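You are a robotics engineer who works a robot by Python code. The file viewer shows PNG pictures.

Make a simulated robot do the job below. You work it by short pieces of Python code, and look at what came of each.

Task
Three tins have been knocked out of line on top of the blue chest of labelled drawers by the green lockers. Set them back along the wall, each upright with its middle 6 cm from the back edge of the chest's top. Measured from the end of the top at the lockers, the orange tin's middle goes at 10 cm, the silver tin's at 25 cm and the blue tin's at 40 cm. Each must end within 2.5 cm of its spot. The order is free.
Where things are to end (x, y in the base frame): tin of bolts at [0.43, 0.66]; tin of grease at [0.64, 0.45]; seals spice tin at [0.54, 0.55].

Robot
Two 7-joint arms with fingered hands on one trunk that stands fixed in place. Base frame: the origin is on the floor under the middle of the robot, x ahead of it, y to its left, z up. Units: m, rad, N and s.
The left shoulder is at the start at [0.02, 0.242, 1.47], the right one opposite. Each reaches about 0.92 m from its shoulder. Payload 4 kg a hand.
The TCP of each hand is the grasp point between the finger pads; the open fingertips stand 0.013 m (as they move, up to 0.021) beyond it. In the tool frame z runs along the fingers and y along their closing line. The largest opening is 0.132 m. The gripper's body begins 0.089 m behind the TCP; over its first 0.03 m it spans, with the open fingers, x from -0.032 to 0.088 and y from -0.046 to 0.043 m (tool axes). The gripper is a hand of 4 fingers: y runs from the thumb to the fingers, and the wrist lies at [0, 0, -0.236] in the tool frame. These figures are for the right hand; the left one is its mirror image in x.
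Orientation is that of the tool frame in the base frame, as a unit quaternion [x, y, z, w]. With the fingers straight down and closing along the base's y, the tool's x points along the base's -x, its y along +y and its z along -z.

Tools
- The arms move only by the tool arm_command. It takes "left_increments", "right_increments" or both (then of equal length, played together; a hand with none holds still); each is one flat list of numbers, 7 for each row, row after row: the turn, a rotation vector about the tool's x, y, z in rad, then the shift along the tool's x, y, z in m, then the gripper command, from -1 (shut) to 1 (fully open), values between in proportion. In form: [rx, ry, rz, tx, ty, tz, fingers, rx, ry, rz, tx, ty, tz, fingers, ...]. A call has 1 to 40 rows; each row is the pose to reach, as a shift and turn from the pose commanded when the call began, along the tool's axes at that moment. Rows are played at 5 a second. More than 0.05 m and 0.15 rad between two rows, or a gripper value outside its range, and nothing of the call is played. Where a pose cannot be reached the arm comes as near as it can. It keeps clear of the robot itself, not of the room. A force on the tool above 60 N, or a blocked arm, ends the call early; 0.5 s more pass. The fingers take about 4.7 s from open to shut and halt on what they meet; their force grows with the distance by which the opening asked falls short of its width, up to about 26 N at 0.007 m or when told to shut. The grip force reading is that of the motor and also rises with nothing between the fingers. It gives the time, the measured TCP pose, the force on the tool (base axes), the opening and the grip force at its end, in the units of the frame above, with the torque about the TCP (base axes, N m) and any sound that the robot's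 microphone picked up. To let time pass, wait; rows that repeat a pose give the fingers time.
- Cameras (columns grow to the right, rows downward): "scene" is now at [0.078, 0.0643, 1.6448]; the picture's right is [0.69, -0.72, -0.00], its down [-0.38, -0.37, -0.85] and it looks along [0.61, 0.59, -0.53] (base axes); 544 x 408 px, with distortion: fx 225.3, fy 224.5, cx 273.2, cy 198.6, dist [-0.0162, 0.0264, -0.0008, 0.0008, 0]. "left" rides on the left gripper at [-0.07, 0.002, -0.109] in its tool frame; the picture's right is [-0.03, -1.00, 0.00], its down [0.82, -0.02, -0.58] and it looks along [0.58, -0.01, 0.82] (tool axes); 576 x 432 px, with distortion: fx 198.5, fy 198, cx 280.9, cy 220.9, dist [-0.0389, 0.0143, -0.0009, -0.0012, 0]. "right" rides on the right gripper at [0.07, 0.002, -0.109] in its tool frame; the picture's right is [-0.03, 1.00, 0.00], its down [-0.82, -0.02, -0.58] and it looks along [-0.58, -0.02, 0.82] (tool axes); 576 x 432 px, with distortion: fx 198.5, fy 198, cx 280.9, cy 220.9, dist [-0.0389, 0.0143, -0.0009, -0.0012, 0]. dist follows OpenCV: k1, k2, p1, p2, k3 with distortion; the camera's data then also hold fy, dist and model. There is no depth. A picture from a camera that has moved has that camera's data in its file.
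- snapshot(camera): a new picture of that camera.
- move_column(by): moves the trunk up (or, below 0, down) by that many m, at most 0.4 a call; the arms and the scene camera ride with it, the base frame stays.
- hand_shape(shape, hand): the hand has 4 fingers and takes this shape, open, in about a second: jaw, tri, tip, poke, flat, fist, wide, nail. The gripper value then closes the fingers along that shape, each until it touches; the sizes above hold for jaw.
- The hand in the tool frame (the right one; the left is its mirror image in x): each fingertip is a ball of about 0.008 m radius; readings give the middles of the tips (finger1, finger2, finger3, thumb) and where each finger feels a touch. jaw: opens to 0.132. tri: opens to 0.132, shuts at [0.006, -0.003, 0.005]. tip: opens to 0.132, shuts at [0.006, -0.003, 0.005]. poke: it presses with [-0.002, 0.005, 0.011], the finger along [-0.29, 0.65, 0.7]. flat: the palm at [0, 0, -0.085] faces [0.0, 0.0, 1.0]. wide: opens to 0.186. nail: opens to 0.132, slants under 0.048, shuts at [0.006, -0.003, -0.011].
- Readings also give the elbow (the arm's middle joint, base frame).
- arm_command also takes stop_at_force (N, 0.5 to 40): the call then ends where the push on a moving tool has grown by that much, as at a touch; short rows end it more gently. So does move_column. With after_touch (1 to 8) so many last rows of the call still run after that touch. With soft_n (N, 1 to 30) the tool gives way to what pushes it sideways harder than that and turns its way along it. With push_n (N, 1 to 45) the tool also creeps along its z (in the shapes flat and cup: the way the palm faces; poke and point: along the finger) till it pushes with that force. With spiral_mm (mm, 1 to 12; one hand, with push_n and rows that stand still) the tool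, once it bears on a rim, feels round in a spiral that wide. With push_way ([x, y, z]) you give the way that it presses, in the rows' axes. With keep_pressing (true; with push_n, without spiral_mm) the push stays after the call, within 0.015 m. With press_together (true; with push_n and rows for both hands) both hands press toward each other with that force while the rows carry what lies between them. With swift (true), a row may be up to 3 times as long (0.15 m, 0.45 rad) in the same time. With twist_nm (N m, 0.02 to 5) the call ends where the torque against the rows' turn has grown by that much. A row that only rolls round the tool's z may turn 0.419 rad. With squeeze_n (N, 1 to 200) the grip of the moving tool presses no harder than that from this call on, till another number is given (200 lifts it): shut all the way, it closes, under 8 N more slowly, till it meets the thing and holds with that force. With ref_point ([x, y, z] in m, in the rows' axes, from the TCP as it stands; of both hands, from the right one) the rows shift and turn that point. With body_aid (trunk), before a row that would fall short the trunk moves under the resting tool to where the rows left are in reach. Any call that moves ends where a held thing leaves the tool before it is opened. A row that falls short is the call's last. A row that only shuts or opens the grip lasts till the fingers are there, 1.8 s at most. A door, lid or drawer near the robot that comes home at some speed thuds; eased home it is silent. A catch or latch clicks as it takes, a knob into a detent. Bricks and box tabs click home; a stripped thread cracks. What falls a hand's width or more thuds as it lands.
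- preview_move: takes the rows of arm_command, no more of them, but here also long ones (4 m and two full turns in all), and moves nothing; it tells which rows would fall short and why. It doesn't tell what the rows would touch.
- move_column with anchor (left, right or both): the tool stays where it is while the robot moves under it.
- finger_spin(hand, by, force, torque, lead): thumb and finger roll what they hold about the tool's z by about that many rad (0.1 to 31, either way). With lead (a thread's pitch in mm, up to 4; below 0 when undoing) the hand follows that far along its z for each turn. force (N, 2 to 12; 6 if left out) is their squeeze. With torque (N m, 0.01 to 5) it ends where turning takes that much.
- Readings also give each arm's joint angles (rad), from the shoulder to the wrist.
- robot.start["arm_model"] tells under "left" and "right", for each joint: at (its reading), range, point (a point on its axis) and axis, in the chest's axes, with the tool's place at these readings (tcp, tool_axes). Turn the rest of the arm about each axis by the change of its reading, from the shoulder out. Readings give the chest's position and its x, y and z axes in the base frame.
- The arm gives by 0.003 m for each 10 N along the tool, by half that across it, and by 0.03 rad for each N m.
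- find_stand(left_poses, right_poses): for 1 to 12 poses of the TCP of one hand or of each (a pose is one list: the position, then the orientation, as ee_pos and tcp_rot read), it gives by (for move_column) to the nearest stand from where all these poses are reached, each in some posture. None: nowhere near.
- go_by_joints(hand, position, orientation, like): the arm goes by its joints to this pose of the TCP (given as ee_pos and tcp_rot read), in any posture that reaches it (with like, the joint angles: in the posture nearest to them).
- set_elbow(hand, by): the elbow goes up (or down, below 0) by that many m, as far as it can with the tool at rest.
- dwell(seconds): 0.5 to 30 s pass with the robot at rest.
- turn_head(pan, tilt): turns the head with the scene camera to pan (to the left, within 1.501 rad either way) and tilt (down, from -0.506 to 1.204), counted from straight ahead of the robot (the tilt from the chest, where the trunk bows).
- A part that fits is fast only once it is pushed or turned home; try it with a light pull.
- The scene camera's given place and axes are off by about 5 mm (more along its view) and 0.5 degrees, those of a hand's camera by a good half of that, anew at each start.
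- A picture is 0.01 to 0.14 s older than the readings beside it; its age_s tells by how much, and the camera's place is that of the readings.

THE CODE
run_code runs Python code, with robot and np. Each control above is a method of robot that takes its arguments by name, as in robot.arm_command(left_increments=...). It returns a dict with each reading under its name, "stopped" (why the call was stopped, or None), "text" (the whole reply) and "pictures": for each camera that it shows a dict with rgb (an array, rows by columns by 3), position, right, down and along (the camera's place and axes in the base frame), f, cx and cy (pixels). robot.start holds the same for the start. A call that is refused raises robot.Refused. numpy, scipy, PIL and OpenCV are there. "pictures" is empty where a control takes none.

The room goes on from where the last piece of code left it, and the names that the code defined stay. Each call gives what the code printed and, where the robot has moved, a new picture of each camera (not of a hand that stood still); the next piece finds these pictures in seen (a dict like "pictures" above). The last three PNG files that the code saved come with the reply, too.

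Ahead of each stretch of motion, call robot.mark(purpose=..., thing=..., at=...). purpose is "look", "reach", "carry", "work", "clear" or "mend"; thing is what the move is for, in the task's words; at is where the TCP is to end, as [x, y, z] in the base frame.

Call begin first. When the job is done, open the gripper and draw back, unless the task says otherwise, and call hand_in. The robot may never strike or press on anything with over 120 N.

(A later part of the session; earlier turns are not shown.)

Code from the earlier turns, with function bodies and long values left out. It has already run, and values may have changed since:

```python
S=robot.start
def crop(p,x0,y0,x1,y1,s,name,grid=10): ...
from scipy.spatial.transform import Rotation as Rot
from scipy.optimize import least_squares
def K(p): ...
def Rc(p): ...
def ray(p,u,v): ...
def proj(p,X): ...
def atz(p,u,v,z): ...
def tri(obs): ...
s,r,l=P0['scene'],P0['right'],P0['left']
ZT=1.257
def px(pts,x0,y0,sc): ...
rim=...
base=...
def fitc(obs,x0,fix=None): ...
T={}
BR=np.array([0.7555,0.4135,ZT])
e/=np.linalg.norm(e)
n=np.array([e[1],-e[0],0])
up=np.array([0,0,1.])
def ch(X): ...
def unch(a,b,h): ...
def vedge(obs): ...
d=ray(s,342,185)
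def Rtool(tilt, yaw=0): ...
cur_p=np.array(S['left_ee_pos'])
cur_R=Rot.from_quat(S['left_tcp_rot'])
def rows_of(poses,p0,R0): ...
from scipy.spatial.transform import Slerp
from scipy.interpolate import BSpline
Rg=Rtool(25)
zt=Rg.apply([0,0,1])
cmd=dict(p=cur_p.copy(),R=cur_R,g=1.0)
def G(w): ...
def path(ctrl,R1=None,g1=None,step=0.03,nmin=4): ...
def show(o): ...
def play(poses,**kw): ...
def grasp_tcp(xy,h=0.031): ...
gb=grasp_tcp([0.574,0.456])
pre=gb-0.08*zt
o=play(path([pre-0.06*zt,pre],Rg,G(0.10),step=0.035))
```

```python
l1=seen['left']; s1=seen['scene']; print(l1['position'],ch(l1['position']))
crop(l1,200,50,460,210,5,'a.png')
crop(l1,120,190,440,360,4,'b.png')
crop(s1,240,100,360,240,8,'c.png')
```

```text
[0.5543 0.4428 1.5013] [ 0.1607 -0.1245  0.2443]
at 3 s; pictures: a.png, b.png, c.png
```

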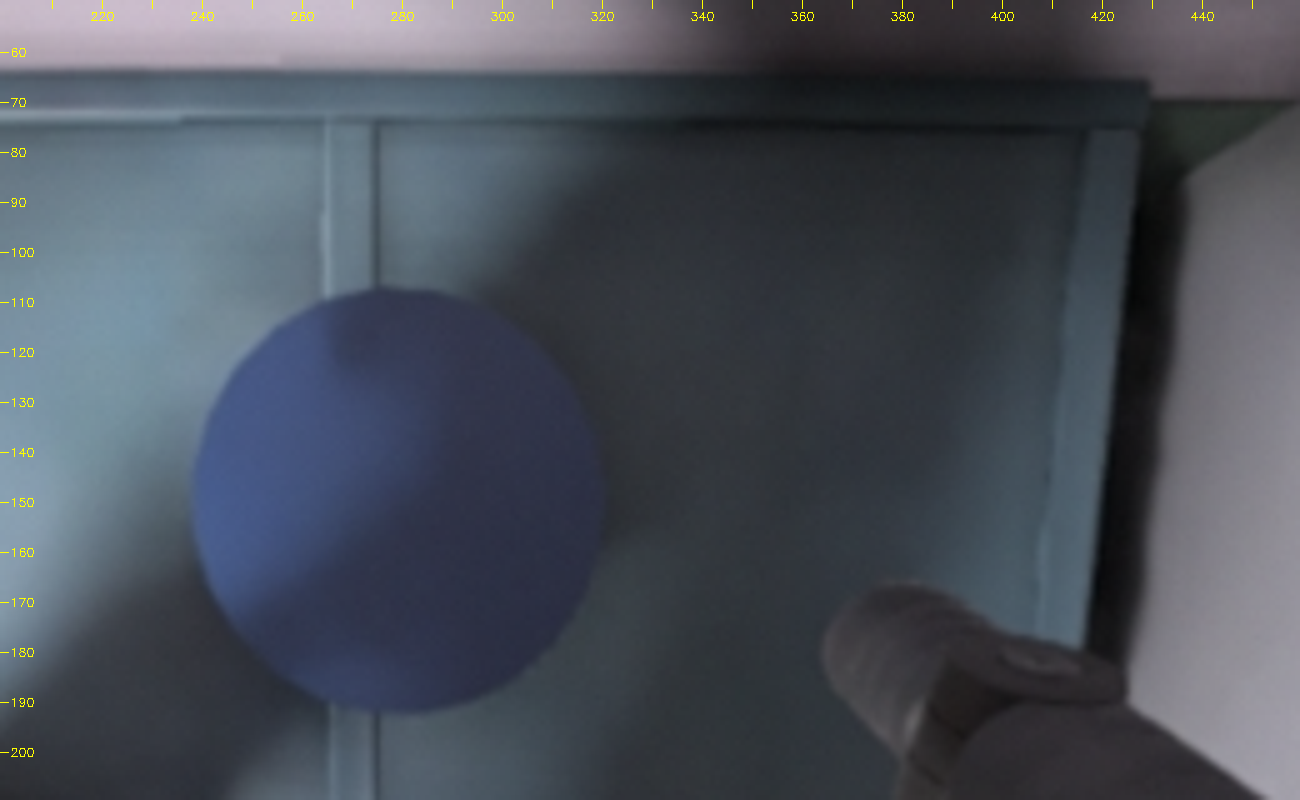

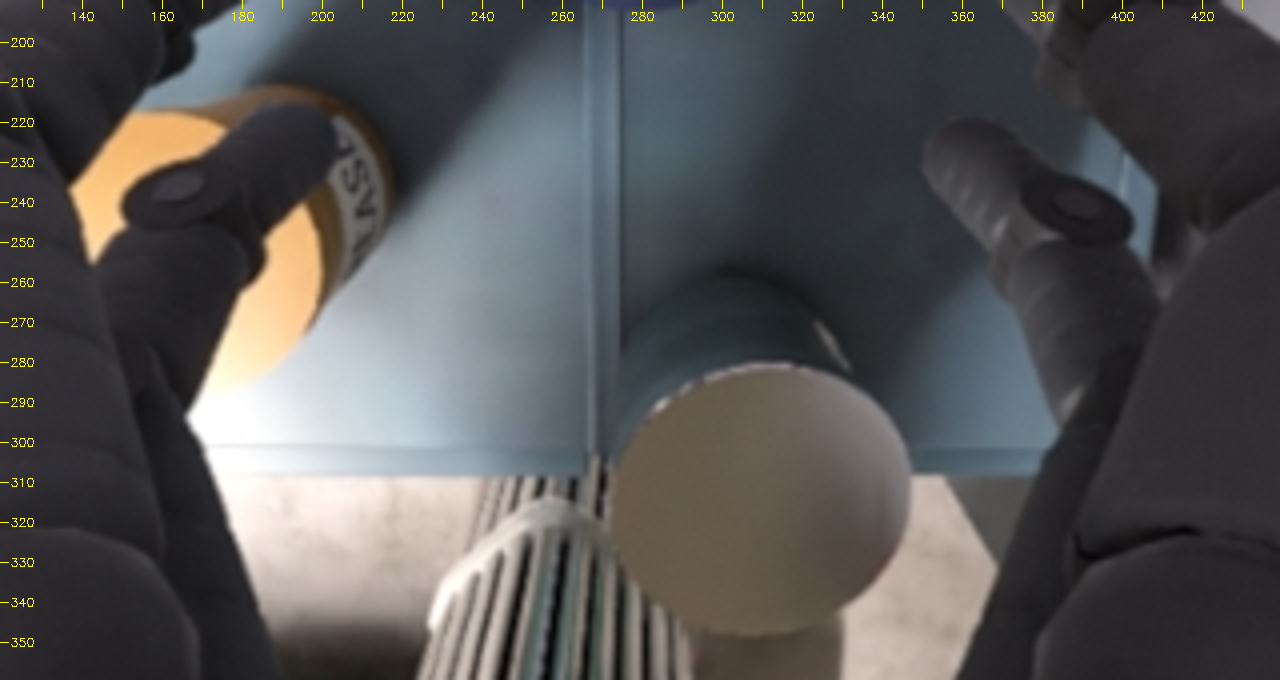

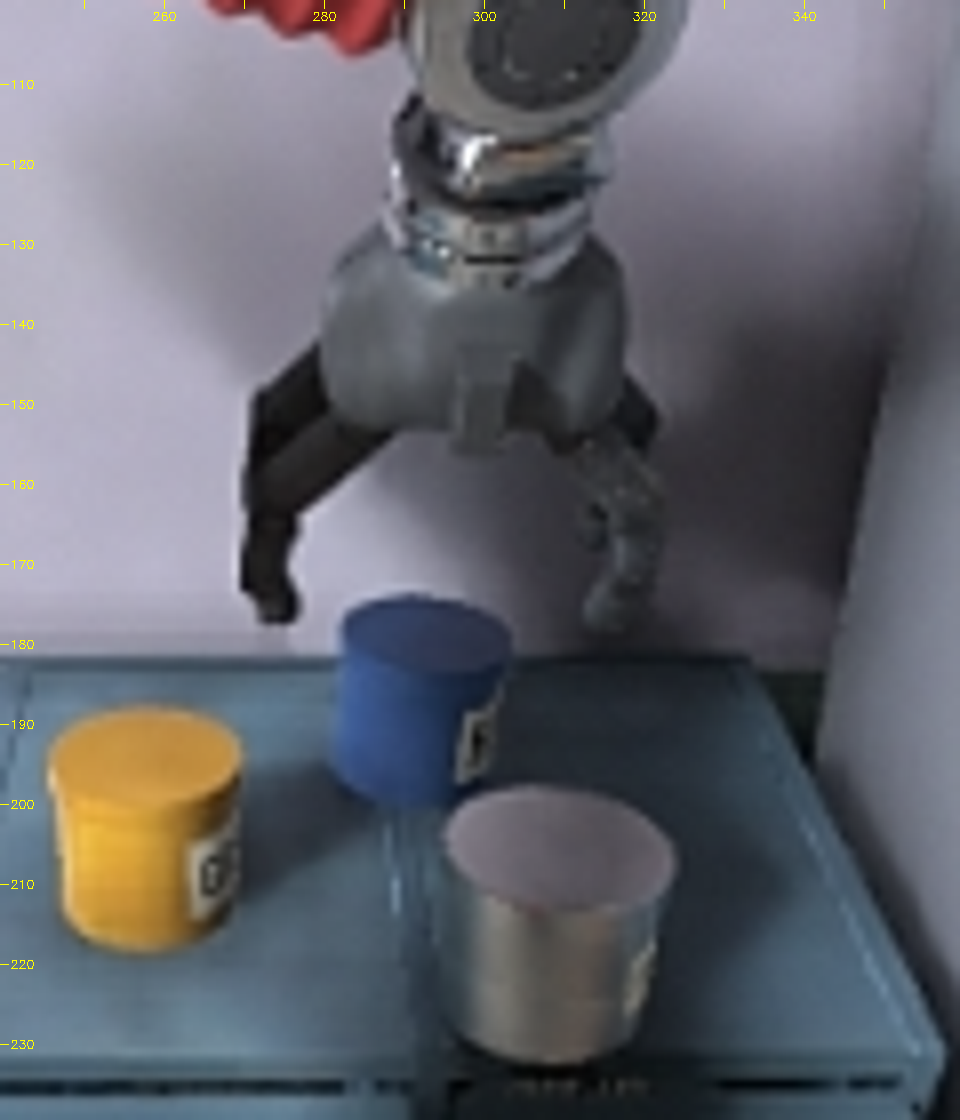

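```python
rim['blue'].append((l1,px([(192,500),(205,415),(250,345),(320,300),(390,288),(470,303),(545,355),(592,425),(605,500),(590,590),(545,660),(480,700),(410,714),(330,701),(260,655),(210,585)],200,50,5)))
rim['silver'].append((l1,px([(611,500),(628,440),(680,388),(760,364),(840,378),(893,425),(911,490),(890,565),(835,615),(755,637),(680,615),(628,565)],120,190,4)))
rim['orange'].append((l1,px([(140,113),(180,111),(225,126),(302,200),(321,260),(312,320),(280,362),(235,385)],120,190,4)))
for k in T:
    x,er=fitc(rim[k],T[k]); print(k,x,ch(x[:3]),er)
    for ob in rim[k]:
        y,er=fitc([ob],x,{2:x[2]}); print('    ',y,ch(y[:3]),er)
    if k!='blue': print('   left only',fitc(rim[k][-2:],x))
    T[k]=x
for uv in [(429,65.5),(300,64),(200,63.5),(50,61),(416,178),(200,308),(360,308),(17,302)]: print(uv,ch(atz(l1,*uv,ZT)))
print('BR',tri([(s,333,181.5),(l1,429,65.5)]))
print('FL',tri([(s,167,231.5),(l,183,197),(l1,17,302)]))
print('div2 front',tri([(l,318,49),(l1,271,307)]))
```

```text
orange [0.437  0.4717 1.3174 0.0335] [ 0.2629 -0.1889  0.0604] 0.0035579369806855252
     [0.4387 0.4731 1.3174 0.0334] [ 0.2628 -0.1867  0.0604] 0.000491294496754497
     [0.4357 0.4675 1.3174 0.0343] [ 0.2608 -0.1928  0.0604] 0.0006760233275987478
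     [0.4427 0.4737 1.3174 0.0346] [ 0.2604 -0.1834  0.0604] 0.00034129475380617114
     [0.4263 0.4764 1.3174 0.0363] [ 0.2737 -0.1933  0.0604] 0.00025232236282395304
   left only (array([0.4396, 0.4705, 1.3333, 0.0321]), np.float64(0.0015655007533785098))
silver [0.4867 0.3285 1.3235 0.0362] [ 0.1253 -0.2525  0.0665] 0.0030296921113503006
     [0.4857 0.3301 1.3235 0.0361] [ 0.1272 -0.2522  0.0665] 0.0013010664786504043
     [0.4865 0.3261 1.3235 0.0362] [ 0.1238 -0.2544  0.0665] 0.0003317634656415376
     [0.495  0.3302 1.3235 0.0371] [ 0.1208 -0.2454  0.0665] 0.00012695242162783372
     [0.4843 0.3291 1.3235 0.0386] [ 0.1274 -0.2539  0.0665] 0.00044479678025195686
   left only (array([0.4901, 0.3373, 1.3373, 0.0354]), np.float64(0.0011524866231884248))
blue [0.5766 0.4616 1.3182 0.0354] [ 0.1588 -0.0954  0.0612] 0.002946017928063146
     [0.5801 0.4619 1.3182 0.0339] [ 0.1565 -0.0927  0.0612] 0.001116300634135844
     [0.5759 0.4579 1.3182 0.0347] [ 0.1566 -0.0985  0.0612] 0.0015503269199859686
     [0.5748 0.4641 1.3182 0.0366] [ 0.1619 -0.0949  0.0612] 0.00043958286155403346
(429, 65.5) [-0.0044  0.0124  0.    ]
(300, 64) [0.1411 0.009  0.    ]
(200, 63.5) [0.2521 0.0069 0.    ]
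(50, 61) [0.4159 0.0043 0.    ]
(416, 178) [-0.0064 -0.1119  0.    ]
(200, 308) [ 0.2669 -0.2935  0.    ]
(360, 308) [ 0.0462 -0.2896  0.    ]
(17, 302) [ 0.5166 -0.2904  0.    ]
BR (array([0.769 , 0.4197, 1.2525]), [array([ 0.5, -0.3]), array([-2.3,  0.7])])
FL (array([0.2093, 0.5753, 1.2646]), [array([-0.2, -1.5]), array([0.4, 2.3]), array([ 7.4, -2.9])])
div2 front (array([0.4376, 0.3434, 1.2738]), [array([ 1.1, -0.7]), array([-1.1, -0.5])])
at 3 s; pictures: none, as the robot has not moved
```

```python
camid={id(s):0,id(s1):0,id(l):1,id(l1):1,id(r):2}
def adj(p,c):
    q={k:p[k] for k in ('f','fy','cx','cy','dist')}; R=Rc(p)
    q['position']=p['position']+R.T@c[:3]; R2=Rot.from_rotvec(c[3:6]).as_matrix()@R
    q['right'],q['down'],q['along']=R2; q['f']=p['f']*(1+c[6]); q['fy']=p['fy']*(1+c[6]); return q
edges=[('back',s,(196,181.5)),('back',s,(240,181.5)),('back',s,(310,181.3)),('back',s,(333,181.3)),('left',s,(195.5,181.5)),('left',s,(166.5,231.5)),('right',s,(332.7,181.5)),('right',s,(357.5,231)),('front',s,(167,232)),('front',s,(357.5,231.5)),
('back',l1,(429,65.5)),('back',l1,(300,64)),('back',l1,(200,63.5)),('right',l1,(429.5,65.5)),('right',l1,(416,178)),('front',l1,(200,308)),('front',l1,(360,308)),('left',l1,(17,302)),
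('left',l,(183,197)),('left',l,(30,90)),('front',l,(196,196)),('front',l,(300,83)),('back',r,(510,215.5)),('back',r,(574,184))]
names=['orange','silver','blue']
def BA(x,ret=False):
    cs=x[:21].reshape(3,7); tins=x[21:33].reshape(3,4); z,th,a0,a1,b0,b1=x[33:39]; rb=x[39:42]; o=[]
    sig=np.array([[.004,.004,.007,.006,.006,.006,.003],[.0025,.0025,.004,.004,.004,.004,.003],[.0025,.0025,.004,.004,.004,.004,.003]])
    o+=list((cs/sig).ravel())
    for i,k in enumerate(names):
        for p,pts in rim[k]:
            q=adj(p,cs[camid[id(p)]])
            for u,v in pts: o.append((np.hypot(*(atz(q,u,v,tins[i,2])[:2]-tins[i,:2]))-tins[i,3])/(.0015 if camid[id(p)]!=1 else .0008))
        for p,pts in base[k]:
            q=adj(p,cs[camid[id(p)]])
            for u,v in pts: o.append((np.hypot(*(atz(q,u,v,z)[:2]-tins[i,:2]))-rb[i])/.003)
        o.append((tins[i,3]-rb[i]-.001)/.001)
    for nm,p,uv in edges:
        c=ch(atz(adj(p,cs[camid[id(p)]]),*uv,z)); a=c[0]+th*c[1]; b=c[1]-th*c[0]
        o.append({'back':b-b0,'front':b-b1,'right':a-a0,'left':a-a1}[nm]/(.005 if nm=='front' else .002))
    return np.array(o)
x0=np.r_[np.zeros(21),np.concatenate([T[k] for k in names]),1.26,0,0,.5,0,-.28,.033,.035,.033]
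Rr=least_squares(BA,x0,x_scale=.01,diff_step=None); X=Rr.x; sd=np.sqrt(np.diag(np.linalg.inv(Rr.jac.T@Rr.jac)))
print(X[:21].reshape(3,7)); print(X[21:33].reshape(3,4)); print(sd[21:33].reshape(3,4)); print(X[33:],sd[33:]); print(np.std(Rr.fun),Rr.fun[-len(edges):])
```

```text
[[-0.0013 -0.0015 -0.004   0.0004 -0.0002  0.0103 -0.0001]
 [ 0.0016  0.0035  0.0077  0.0019 -0.0003  0.0002  0.0009]
 [ 0.0025  0.0006 -0.0036  0.0009 -0.0021  0.0007 -0.0008]]
[[0.4331 0.469  1.3227 0.0335]
 [0.4854 0.3303 1.3261 0.0365]
 [0.5709 0.4575 1.3257 0.0338]]
[[0.001  0.0012 0.0027 0.0002]
 [0.0012 0.0014 0.0026 0.0002]
 [0.0012 0.0013 0.0028 0.0003]]
[ 1.2646 -0.0257  0.0049  0.5015 -0.0015 -0.2844  0.033   0.0348  0.0322] [0.0031 0.0048 0.0021 0.0022 0.0021 0.0027 0.0007 0.0007 0.0008]
0.6524820179173301 [ 0.1418 -0.1825  0.097  -0.0594  0.5775  0.5204 -0.2071  0.9252  1.0386
  0.5282  0.1977  0.3397  0.7008 -0.7151 -0.003   0.4506  0.1259 -0.2485
 -0.7275 -0.1219 -0.79   -1.3533 -0.548  -0.6871]
at 3 s; pictures: none, as the robot has not moved
```

```python
CS=X[:21].reshape(3,7); ZS=1.263
def grasp_tcp(xy,h=0.031): return np.array([xy[0],xy[1],ZS+h])-0.005*zt
gb=grasp_tcp([0.5715,0.4582])
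robot.mark(purpose='reach',thing='blue tin of bolts',at=[float(v) for v in gb])
ps=path([gb],step=0.025)
o=play(ps+[(gb,Rg,-1.0)],squeeze_n=16)
print(o['text'])
```

```text
stopped None | t 7.4 | pos [0.5678, 0.4564, 1.2991] ch [ 0.1611 -0.1054  0.0421] | rot err [-0.0375  0.1798  0.1778]
  F [0.1, -1.5, -0.7] T [-0.04, 0.0, 0.0] w 0.0546 grip 15.5
clock: 7.4
left_ee_pos: [0.5678, 0.4564, 1.2991]
left_tcp_rot: [-0.364, 0.906, 0.081, 0.199]
left_contact_force: [0.1, -1.5, -0.7]
left_wrist_torque: [-0.04, 0.0, 0.0]
left_width: 0.0546
left_grasp_force: 15.5
left_shape: jaw
left_fingertips: [[-0.0177, 0.0353, 0.0055], [0.0184, 0.0313, 0.0039], [0.0177, -0.0323, 0.0048], [-0.0193, -0.0375, 0.0059]]
left_touch: [[-0.0172, 0.0299, 0.0043], [0.0165, 0.027, 0.0051], [0.0152, -0.0282, 0.0045], [-0.0174, -0.0331, 0.0017]]
left_joint angles: [-0.714, 2.356, 0.41, 1.684, -1.482, 0.993, -0.145]
left_elbow: [0.2133, 0.4859, 1.6494]
right_ee_pos: [0.3984, 0.0364, 1.5281]
right_tcp_rot: [0.0, 1.0, -0.001, -0.001]
right_contact_force: [0.6, -0.1, -0.1]
right_wrist_torque: [-0.01, 0.02, -0.03]
right_width: 0.132
right_grasp_force: 0.0
right_shape: jaw
right_fingertips: [[0.0177, 0.0741, 0.006], [-0.0182, 0.0741, 0.0044], [-0.0189, -0.0737, 0.0048], [0.0179, -0.0727, 0.0057]]
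right_joint angles: [1.981, 0.113, -1.216, 1.435, 1.957, -1.995, -0.091]
right_elbow: [0.3392, -0.2506, 1.6226]
left joints allow a turn about the tool's z of: [2.793, -3.142]
trunk travel left (down, up): [-0.696, 0.06]
chest position: [0.0008, -0.0001, 1.4686]
chest axes: [[1.0, -0.0001, -0.0019], [0.0001, 1.0, -0.0001], [0.0019, 0.0001, 1.0]]
head pan, tilt: [0.768, 0.562]
at 7 s; pictures: scene, left
```

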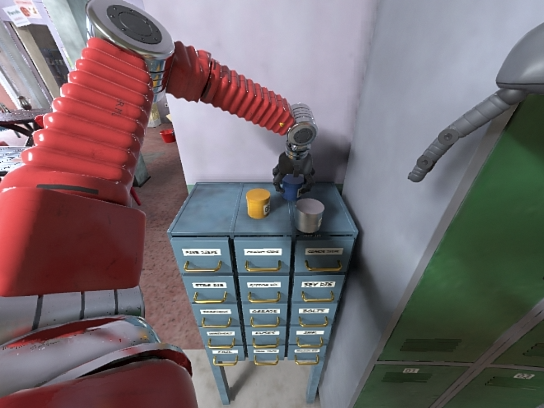

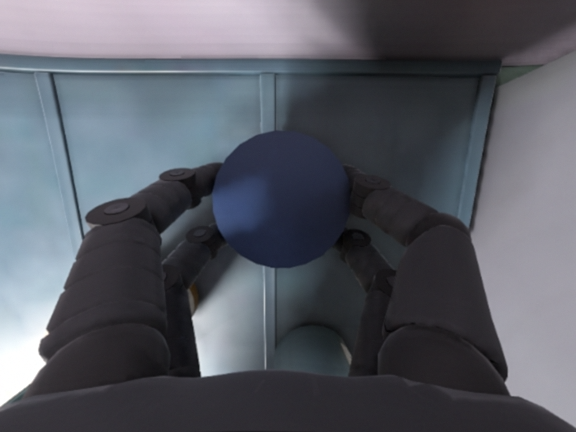

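```python
l2=seen['left']; s2=seen['scene']; og=o
crop(l2,190,40,530,290,4,'a.png')
crop(s2,255,140,335,220,12,'c.png')
def held(o):
    R=Rot.from_quat(o['left_tcp_rot']); P=R.apply(np.array(o['left_fingertips']))+o['left_ee_pos']
    f=least_squares(lambda x:np.hypot(*(P[:,:2]-x[:2]).T)-x[2],[*P[:,:2].mean(0),.04]); return f.x,f.fun
print(held(o), ch([*held(o)[0][:2],ZT]))
```

```text
(array([0.5734, 0.4606, 0.0384]), array([-0.0005,  0.0006, -0.0006,  0.0005])) [ 0.1603 -0.0984  0.    ]
at 7 s; pictures: a.png, c.png
```

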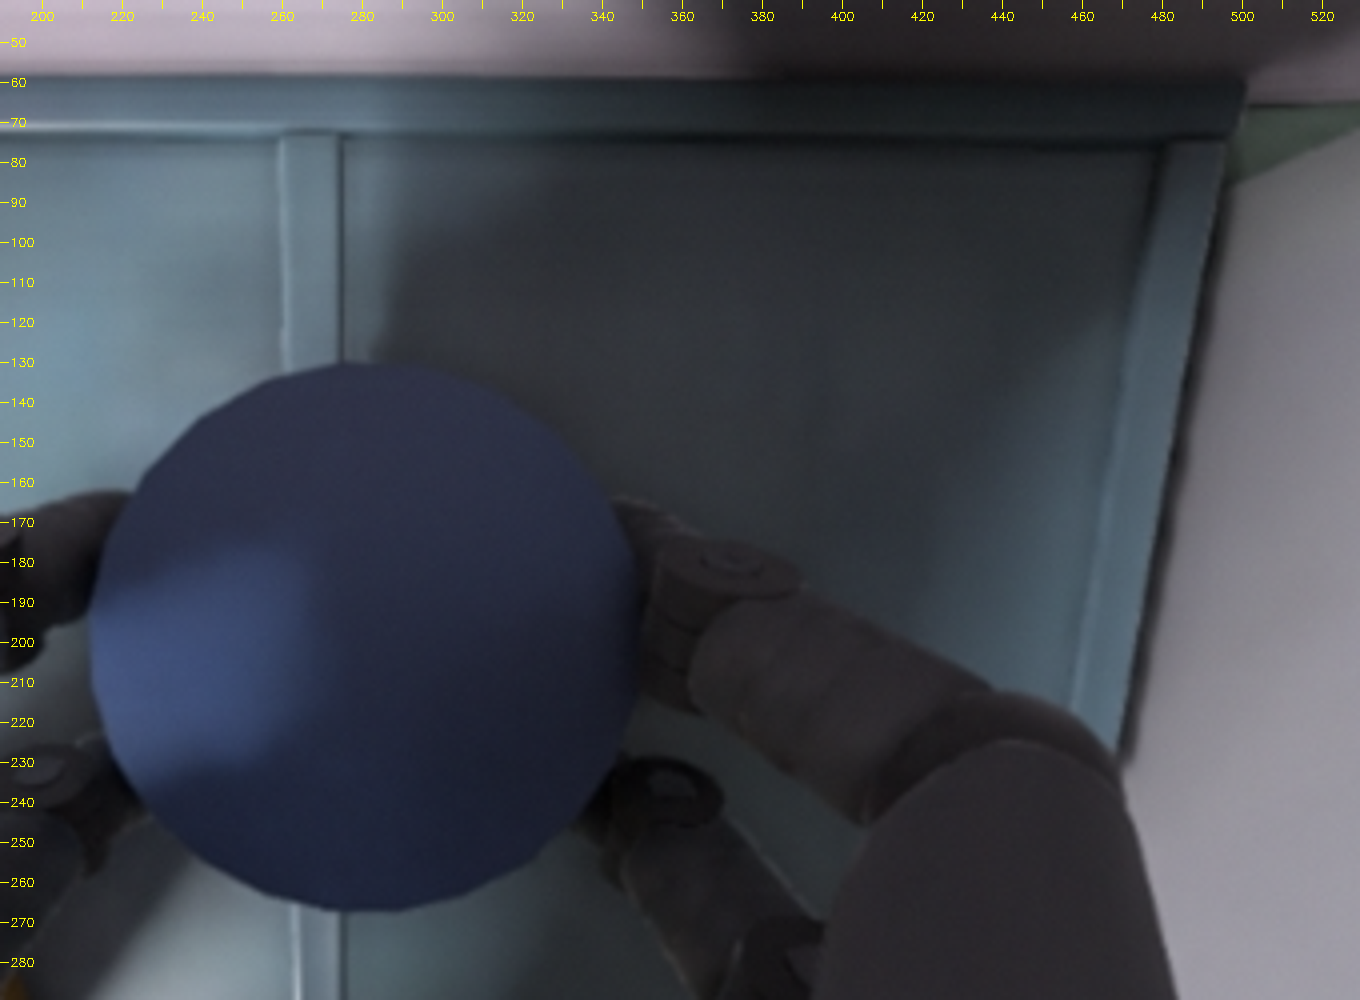

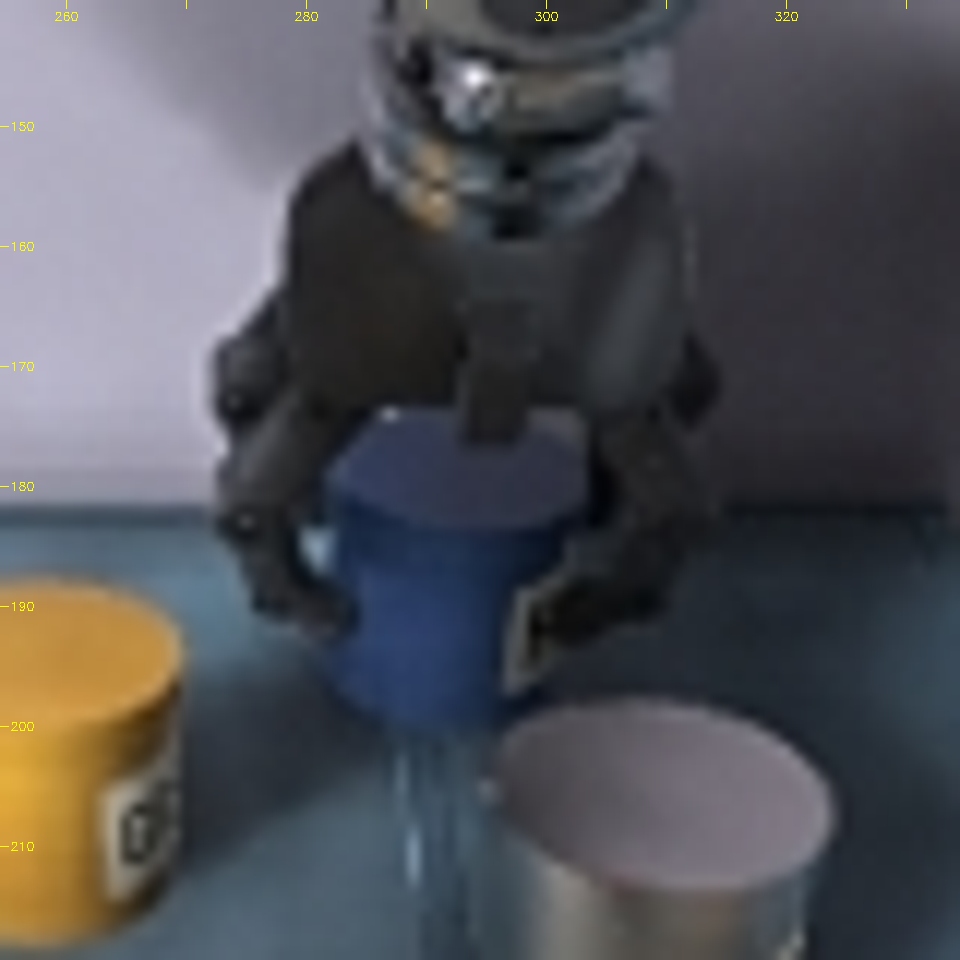

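```python
camid[id(l2)]=1
bl2=px([(90,625),(103,545),(143,472),(200,415),(268,380),(342,362),(420,365),(495,385),(560,425),(608,487),(636,555),(637,700),(570,825),(470,897),(400,911),(330,910),(262,892),(200,857),(115,760)],190,40,4)
edges+=[('back',l2,(500.5,59.5)),('back',l2,(400,58.8)),('back',l2,(300,58.3)),('back',l2,(200,57.5)),('right',l2,(500.5,59.5)),('right',l2,(469,230))]
Rr=least_squares(BA,X,x_scale=.01); X=Rr.x; CS=X[:21].reshape(3,7)
print(CS);print(X[21:33].reshape(3,4));print(X[33:])
def L(p): return adj(p,CS[1])
print('held',fitc([(L(l2),bl2)],T['blue'],{3:X[32]}))
print('BR',tri([(L(l1),429,65.5),(L(l2),500.5,59.5)]))
z,th,a0,a1,b0,b1=X[33:39]
def spot(a,b):
    c=np.linalg.solve([[1,th],[-th,1]],[a0+a,b0+b]); return unch(c[0],c[1],0)[:2]
def meas(xy):
    c=ch([xy[0],xy[1],ZT]); return np.array([c[0]+th*c[1]-a0,-(c[1]-th*c[0]-b0)])
for a in (.1,.25,.4): print(spot(a,-.06))
for g in ([.64,.45],[.54,.55],[.43,.66]): print(meas(g))
```

```text
[[-0.0015 -0.0016 -0.0037 -0.0004 -0.0005  0.0101 -0.0001]
 [ 0.0015  0.0036  0.0074  0.0018 -0.      0.0002  0.0004]
 [ 0.0028  0.0007 -0.0036  0.0011 -0.0026  0.0003 -0.0009]]
[[0.4332 0.469  1.3235 0.0335]
 [0.4854 0.3305 1.3267 0.0365]
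 [0.5707 0.4575 1.3265 0.0337]]
[ 1.2653 -0.0254  0.0047  0.5012 -0.0011 -0.2843  0.0329  0.0348  0.0321]
held (array([0.5725, 0.4576, 1.3258, 0.0337]), np.float64(0.00028832011806370465))
BR (array([0.7498, 0.4159, 1.2673]), [array([ 0. , -0.1]), array([-0. ,  0.1])])
[0.6381 0.4435]
[0.5313 0.5488]
[0.4246 0.6541]
[0.1032 0.0541]
[0.2447 0.0531]
[0.4003 0.052 ]
at 7 s; pictures: none, as the robot has not moved
```

```python
SP=dict(orange=np.array([0.641,0.447]),silver=np.array([0.536,0.551]),blue=np.array([0.429,0.657]))
def carry(name,thing,centre,lift=0.04):
    p0=cmd['p'].copy(); d=np.r_[SP[name]-centre,0]; p1=p0+d
    robot.mark(purpose='carry',thing=thing,at=[float(v) for v in p1])
    o=play(path([p0+lift*up,p0+d/2+lift*up,p1+lift*up,p1+0.007*up],step=0.028))
    if o['stopped']: return o
    print('  held',held(o))
    o=play([(p1+h*up,Rg,-1.0) for h in (0.005,0.003,0.0015,0.0,-0.001,-0.002,-0.003)],stop_at_force=2.5)
    print('  dz',o['left_ee_pos'][2]-p1[2],held(o)); return o
o=carry('blue','blue tin of bolts',np.array([0.573,0.459]))
print(o['text'][:900])
```

```text
stopped stopped in row 11 (left hand): the held thing left the tool; the commanded pose is now the measured one | t 10.4 | pos [0.455, 0.6056, 1.3379] ch [ 0.3469 -0.083   0.0809] | rot err [ 0.3805 -0.0855  0.9783]
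  F [-3.1, -4.0, -1.3] T [0.08, -0.02, -0.13] w 0.0105 grip 16.3
clock: 10.4
left_ee_pos: [0.455, 0.6056, 1.3379]
left_tcp_rot: [-0.357, 0.909, 0.08, 0.202]
left_contact_force: [-3.1, -4.0, -1.3]
left_wrist_torque: [0.08, -0.02, -0.13]
left_width: 0.0105
left_grasp_force: 16.3
left_shape: jaw
left_fingertips: [[-0.0178, 0.0014, -0.0002], [0.0183, 0.005, 0.0014], [0.017, -0.0058, 0.0017], [-0.0185, -0.0098, 0.0025]]
left_touch: [-, -, -, [-0.0255, -0.0235, -0.0173]]
left_joint angles: [-0.047, 1.89, 0.009, 1.792, -1.646, 1.225, -0.522]
left_elbow: [0.0544, 0.5767, 1.5801]
right_ee_pos: [0.3977, 0.0368, 1.5279]
right_tcp_rot: [0.0, 1.0, -0.001, 0.0]
right_contact_force: [0.6, -0.4, -0.5]
right_wrist_torque: [0.03, -0.02, 0.02]
right_width: 0.132
right_grasp_force: 0.1
right_shape: jaw
right_fingertips: [[0.0177, 0.0741, 0.006], [-0.0182, 0.0741, 0.0044], [-0.0189, -0.0737, 0.0048], [0.0179, -0.0727, 0.0057]]
right_joint angles: [1.981, 0.112, -1.216, 1.
at 10 s; pictures: scene, left
```

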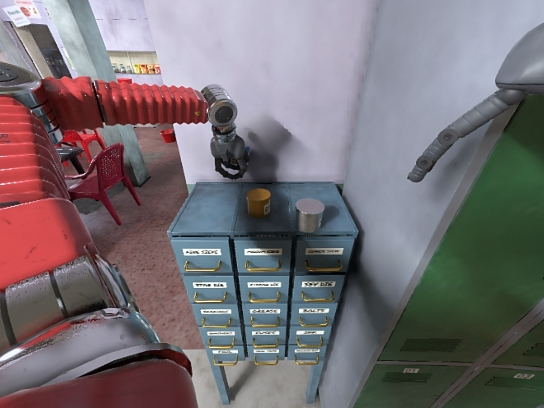

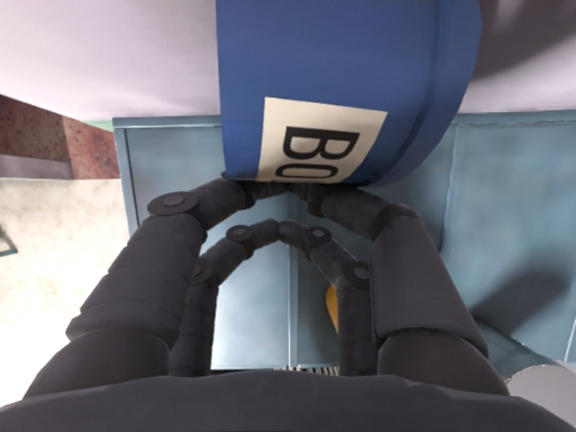

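```python
om=o; print(o['text'][:200]); print(o['text'][850:]); print([k for k in o])
l3=seen['left']; s3=seen['scene']
print(ch(L(l3)['position']))
crop(l3,130,0,520,300,3,'a.png',20)
crop(s3,200,120,330,240,9,'c.png')
R=Rot.from_quat(o['left_tcp_rot'])
for f in list(o['left_fingertips'])+[[-0.0255,-0.0235,-0.0173]]: print(ch(R.apply(f)+o['left_ee_pos']))
q=robot.snapshot(camera='left'); print(q['text'][:600])
q2=robot.snapshot(camera='right'); crop(q2['pictures']['right'],400,100,576,280,5,'b.png')
print(np.abs(q['pictures']['left']['rgb'].astype(float)-l3['rgb']).mean())
```

```text
clock: 10.4
left_ee_pos: [0.455, 0.6056, 1.3379]
left_tcp_rot: [-0.357, 0.909, 0.08, 0.202]
left_contact_force: [-3.1, -4.0, -1.3]
left_wrist_torque: [0.08, -0.02, -0.13]
left_width: 0.0105
left_grasp
57]]
right_joint angles: [1.981, 0.112, -1.216, 1.435, 1.957, -1.993, -0.091]
right_elbow: [0.3392, -0.2506, 1.6226]
left joints allow a turn about the tool's z of: [2.443, -3.491]
trunk travel left (down, up): [-0.695, 0.06]
chest position: [0.0001, -0.0001, 1.4684]
chest axes: [[1.0, 0.0, -0.0014], [0.0, 1.0, -0.0001], [0.0014, 0.0001, 1.0]]
head pan, tilt: [0.768, 0.562]
stopped in row 11 (left hand): the held thing left the tool; the commanded pose is now the measured one
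['stopped', 'text', 'clock', 'left_ee_pos', 'left_tcp_rot', 'left_contact_force', 'left_wrist_torque', 'left_width', 'left_grasp_force', 'left_shape', 'left_fingertips', 'left_touch', 'left_joint angles', 'left_elbow', 'right_ee_pos', 'right_tcp_rot', 'right_contact_force', 'right_wrist_torque', 'right_width', 'right_grasp_force', 'right_shape', 'right_fingertips', 'right_joint angles', 'right_elbow', "left joints allow a turn about the tool's z of", 'trunk travel left (down, up)', 'chest position', 'chest axes', 'head pan, tilt', 'stopped in row 11 (left hand)', 'pictures']
[ 0.3479 -0.072   0.2017]
[ 0.348  -0.067   0.0886]
[ 0.3522 -0.0989  0.0719]
[ 0.3413 -0.0978  0.0721]
[ 0.3367 -0.0654  0.0865]
[ 0.323  -0.0677  0.1074]
taken
4.816437060613855
at 11 s; pictures: a.png, c.png, b.png
```

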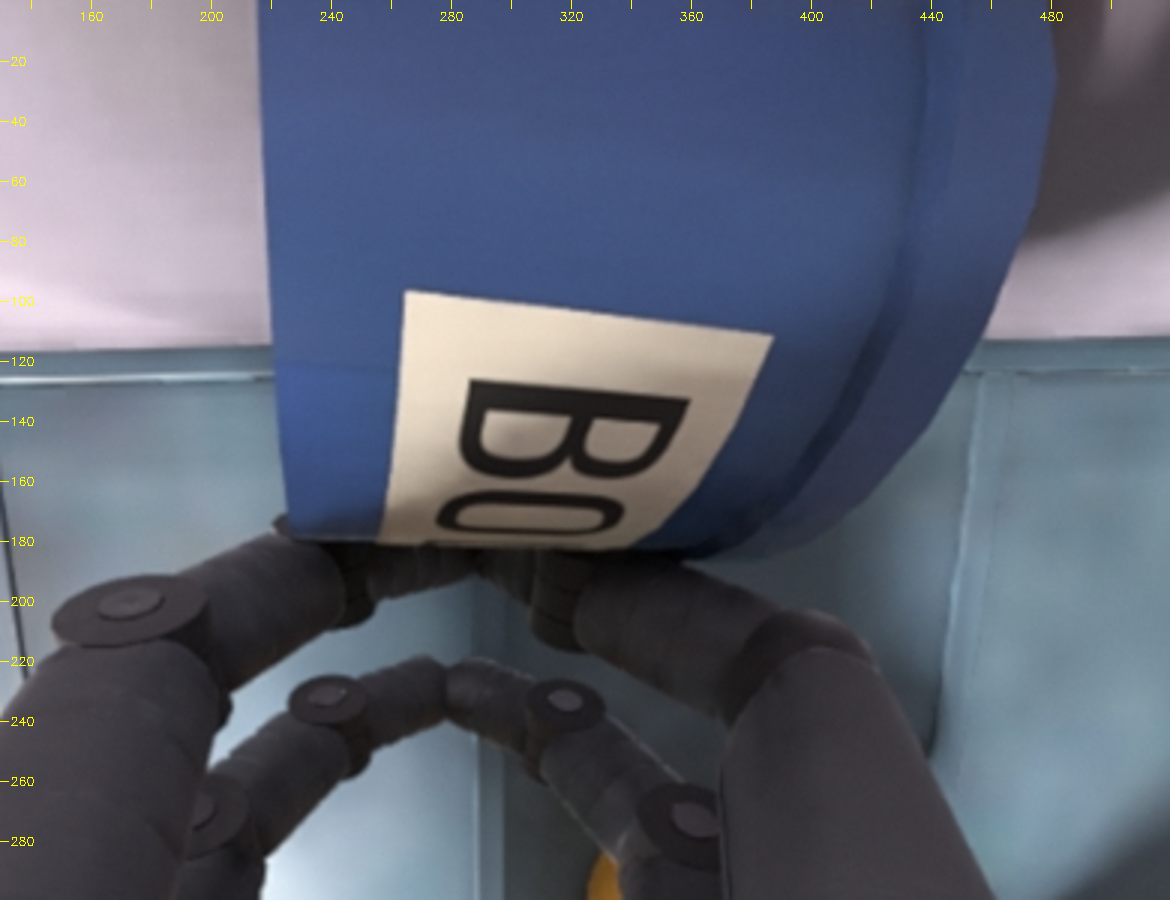

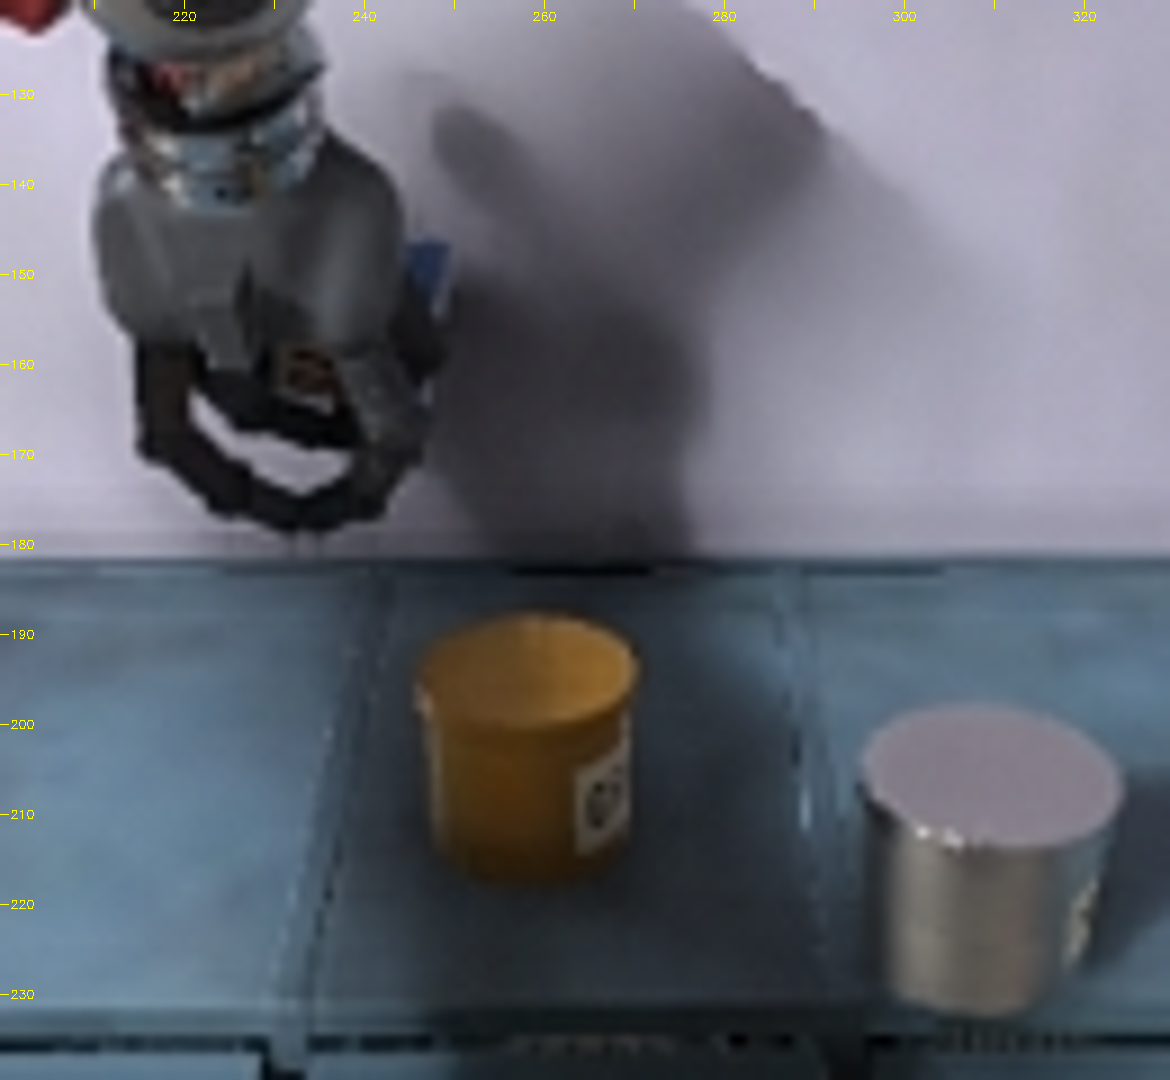

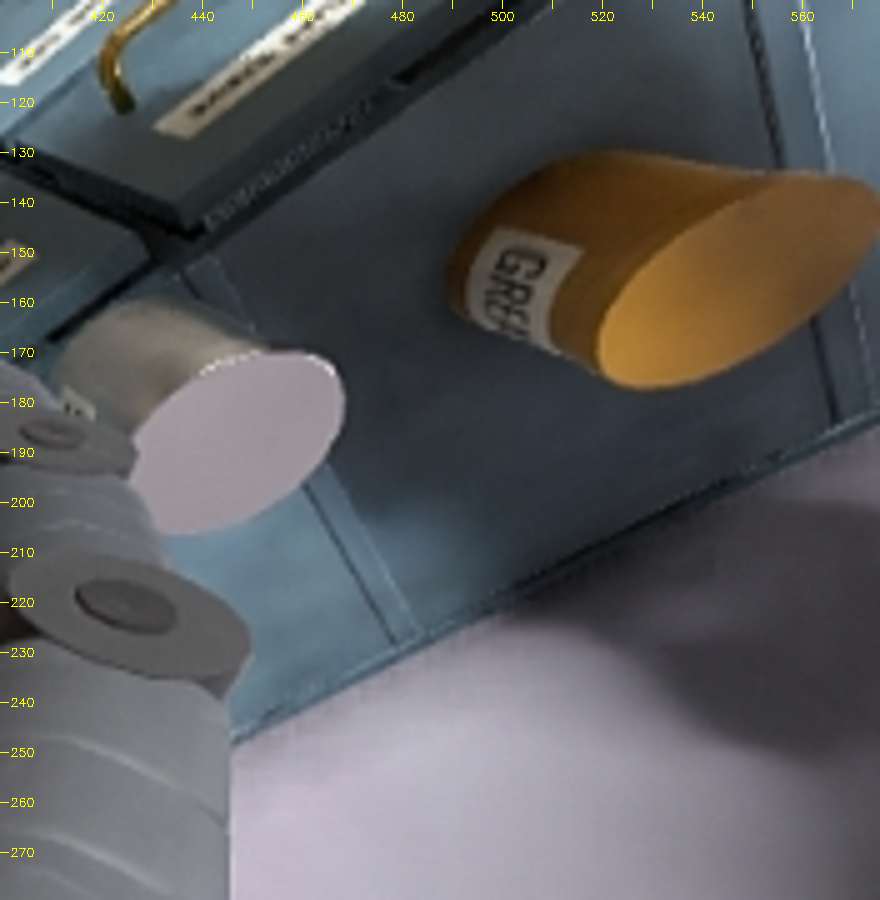

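```python
q=robot.snapshot(camera='left'); l4=q['pictures']['left']; print({k:v for k,v in q.items() if k!='pictures'})
crop(l4,130,0,520,300,3,'a.png',20)
```

```text
{'stopped': None, 'text': 'taken', 'taken': ''}
at 11 s; pictures: a.png
```

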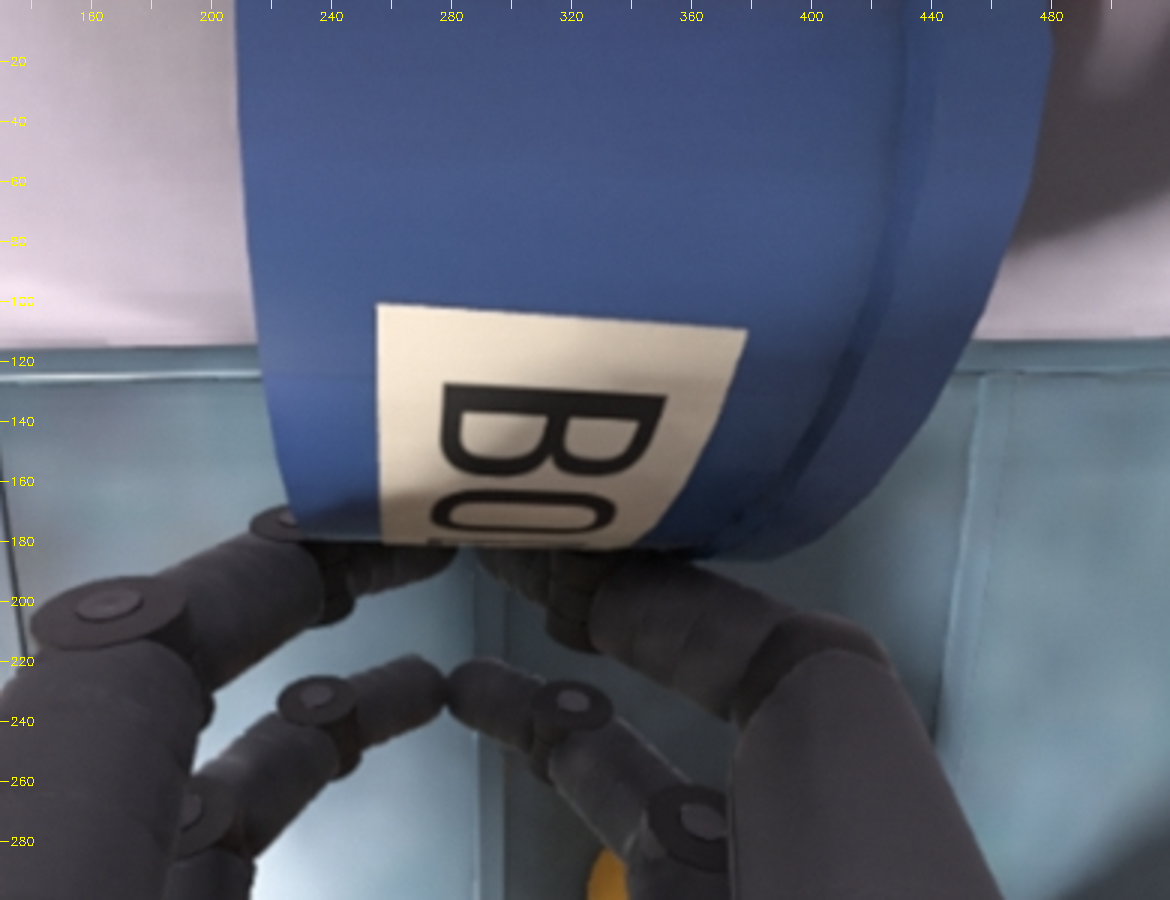

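```python
ZS=1.265
p0=cmd['p'].copy()
robot.mark(purpose='mend',thing='blue tin of bolts',at=[float(p0[0]),float(p0[1]),ZS+0.023])
o=play(path([p0-0.026*up],step=0.004))
print(o['left_fingertips'],o.get('left_touch'))
```

```text
stopped None | t 13.4 | pos [0.4556, 0.6063, 1.3128] ch [ 0.3469 -0.0821  0.0558] | rot err [0.4104 0.0464 0.8197]
  F [-2.2, -1.1, 0.1] T [0.03, -0.01, 0.0] w 0.0046 grip 7.5
[[-0.018, 0.003, 0.002], [0.018, 0.0051, 0.0038], [0.018, -0.0064, 0.004], [-0.0185, -0.0094, 0.0035]] [[-0.0258, 0.0179, -0.0107], None, None, [-0.026, -0.0244, -0.0192]]
at 13 s; pictures: scene, left
```

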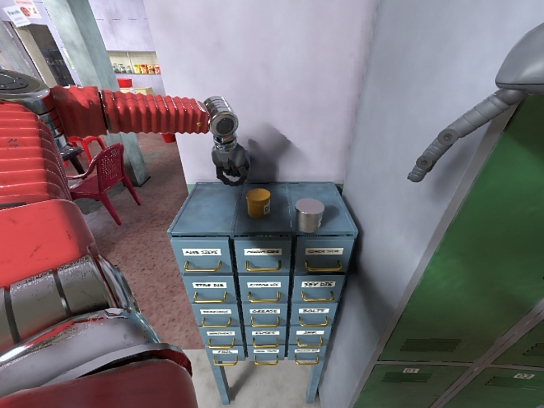

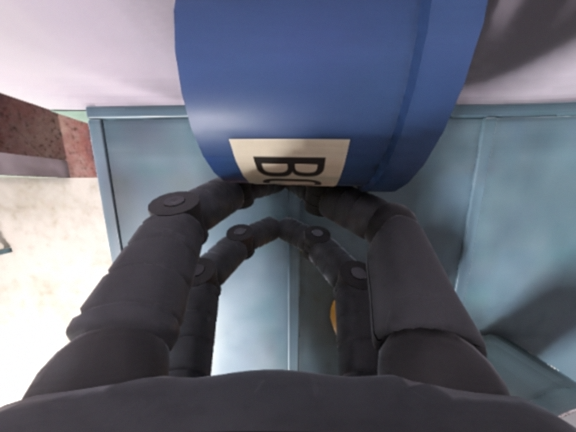

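```python
l5=seen['left']
def fitlying(p,bot,top,sil,c0,H=0.061,rb=0.032,rt=0.0337,ang0=(0,0)):
    C=p['position']; db=[ray(p,*u) for u in bot]; dt=[ray(p,*u) for u in top]; ds=[ray(p,*u) for u in sil]
    ph=np.linspace(0,2*np.pi,1500)
    def axis(x): return np.cos(x[4])*(-np.cos(x[3])*e+np.sin(x[3])*n)+np.sin(x[4])*up
    def f(x):
        ax=axis(x); u1=np.cross(ax,up); u1/=np.linalg.norm(u1); u2=np.cross(ax,u1); o=[]
        for ds_,sg,rr in ((db,-1,rb),(dt,1,rt)):
            Q=x[:3]+sg*H/2*ax+rr*(np.outer(np.cos(ph),u1)+np.outer(np.sin(ph),u2))-C; Q/=np.linalg.norm(Q,axis=1)[:,None]
            for d in ds_:
                i=min(np.argmax(Q@d),len(ph)-2); m=np.cross(Q[i],Q[i+1]); o.append(m@d/np.linalg.norm(m)*198)
        for d in ds:
            m=np.cross(d,ax); m/=np.linalg.norm(m); o.append((abs(m@(x[:3]-C))-rb)/np.linalg.norm(x[:3]-C)*198)
        return o
    R=least_squares(f,np.r_[c0,ang0],x_scale=[.01,.01,.01,.1,.1]); return R.x,axis(R.x),np.std(R.fun)
x,ax,er=fitlying(L(l5),[(175,10),(177,55),(185,105),(200,148),(220,178)],[(486,5),(470,65),(446,125),(421,168),(399,189)],[(250,184),(340,187)],unch(.335,-.035,.1))
print(ch(x[:3]),np.degrees(x[3:]),er)
x,ax,er=fitlying(L(l4),[(208,5),(210,60),(215,115),(221,150),(228,178)],[(480,15),(473,62),(455,112),(420,164),(398,182)],[(260,181),(330,182)],unch(.335,-.035,.125))
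print(ch(x[:3]),np.degrees(x[3:]),er)
crop(l5,130,0,520,300,3,'a.png',20)
```

```text
[ 0.3354 -0.0388  0.0969] [-1.0534  8.0967] 0.23661873149733653
[ 0.336  -0.0381  0.1204] [-0.8139 -6.6152] 0.30671579133946714
at 13 s; pictures: a.png
```

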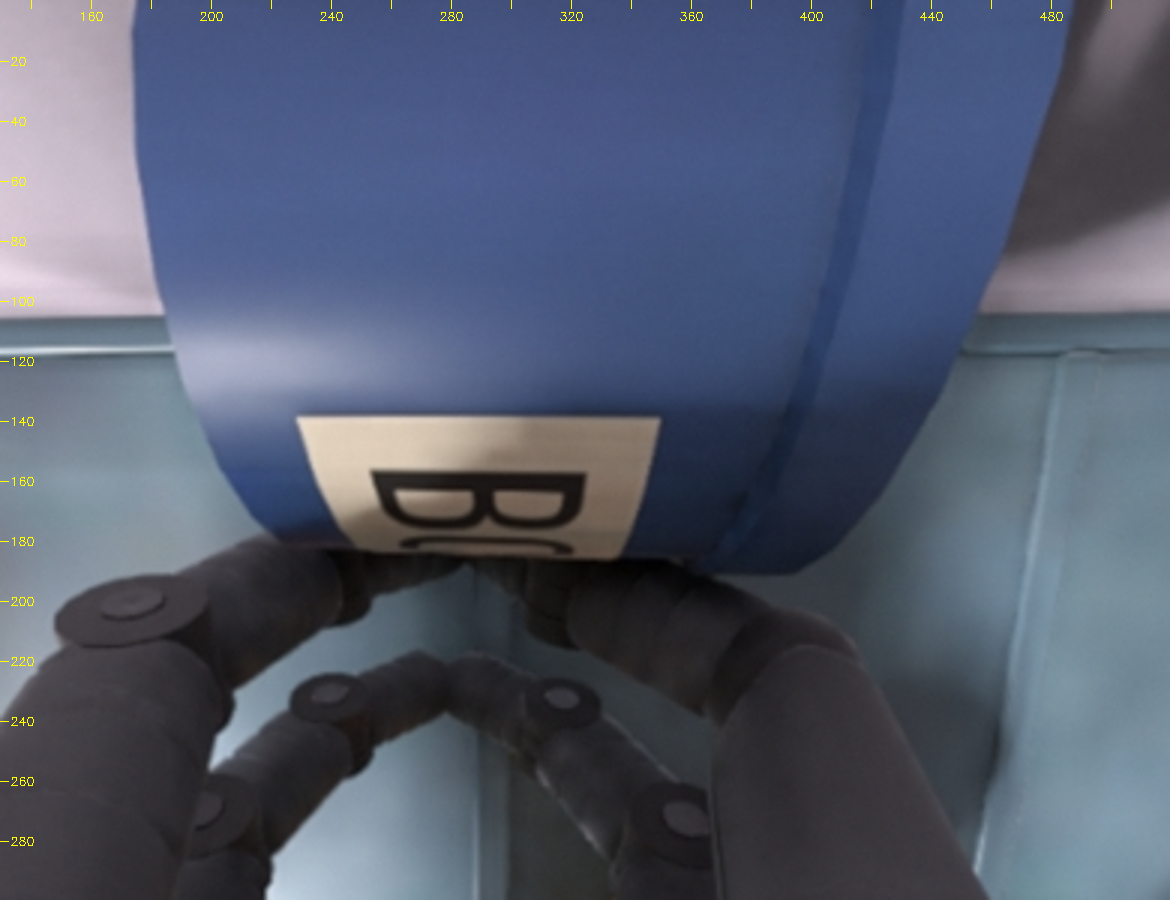

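```python
p0=cmd['p'].copy(); p1=p0.copy(); p1[2]=1.289; p2=p1-0.0155*n
robot.mark(purpose='mend',thing='blue tin of bolts',at=[float(v) for v in p2])
ps=path([p1],step=0.004)+[(p1-d*n,cmd['R'],-1.0) for d in (.001,.0025,.004,.0055,.007,.008,.009,.010,.0108,.0116,.0124,.0132,.014,.0148,.0155)]
o=play(ps,stop_at_force=8)
print(o['left_fingertips'],o.get('left_touch')); print(o['text'][-200:])
```

```text
stopped stopped in row 19 (left hand): the held thing left the tool; the commanded pose is now the measured one | t 17.4 | pos [0.4474, 0.6008, 1.2884] ch [ 0.3487 -0.0918  0.0314] | rot err [0.4104 0.0464 0.8197]
  F [-1.1, -0.8, -0.8] T [-0.02, -0.01, -0.03] w 0.0 grip 16.1
[[-0.0175, 0.0034, 0.0032], [0.018, 0.005, 0.0046], [0.0176, -0.0041, 0.005], [-0.0179, -0.008, 0.0037]] None
[[1.0, 0.0, -0.0017], [0.0, 1.0, -0.0001], [0.0017, 0.0001, 1.0]]
head pan, tilt: [0.768, 0.562]
stopped in row 19 (left hand): the held thing left the tool; the commanded pose is now the measured one
at 17 s; pictures: scene, left
```

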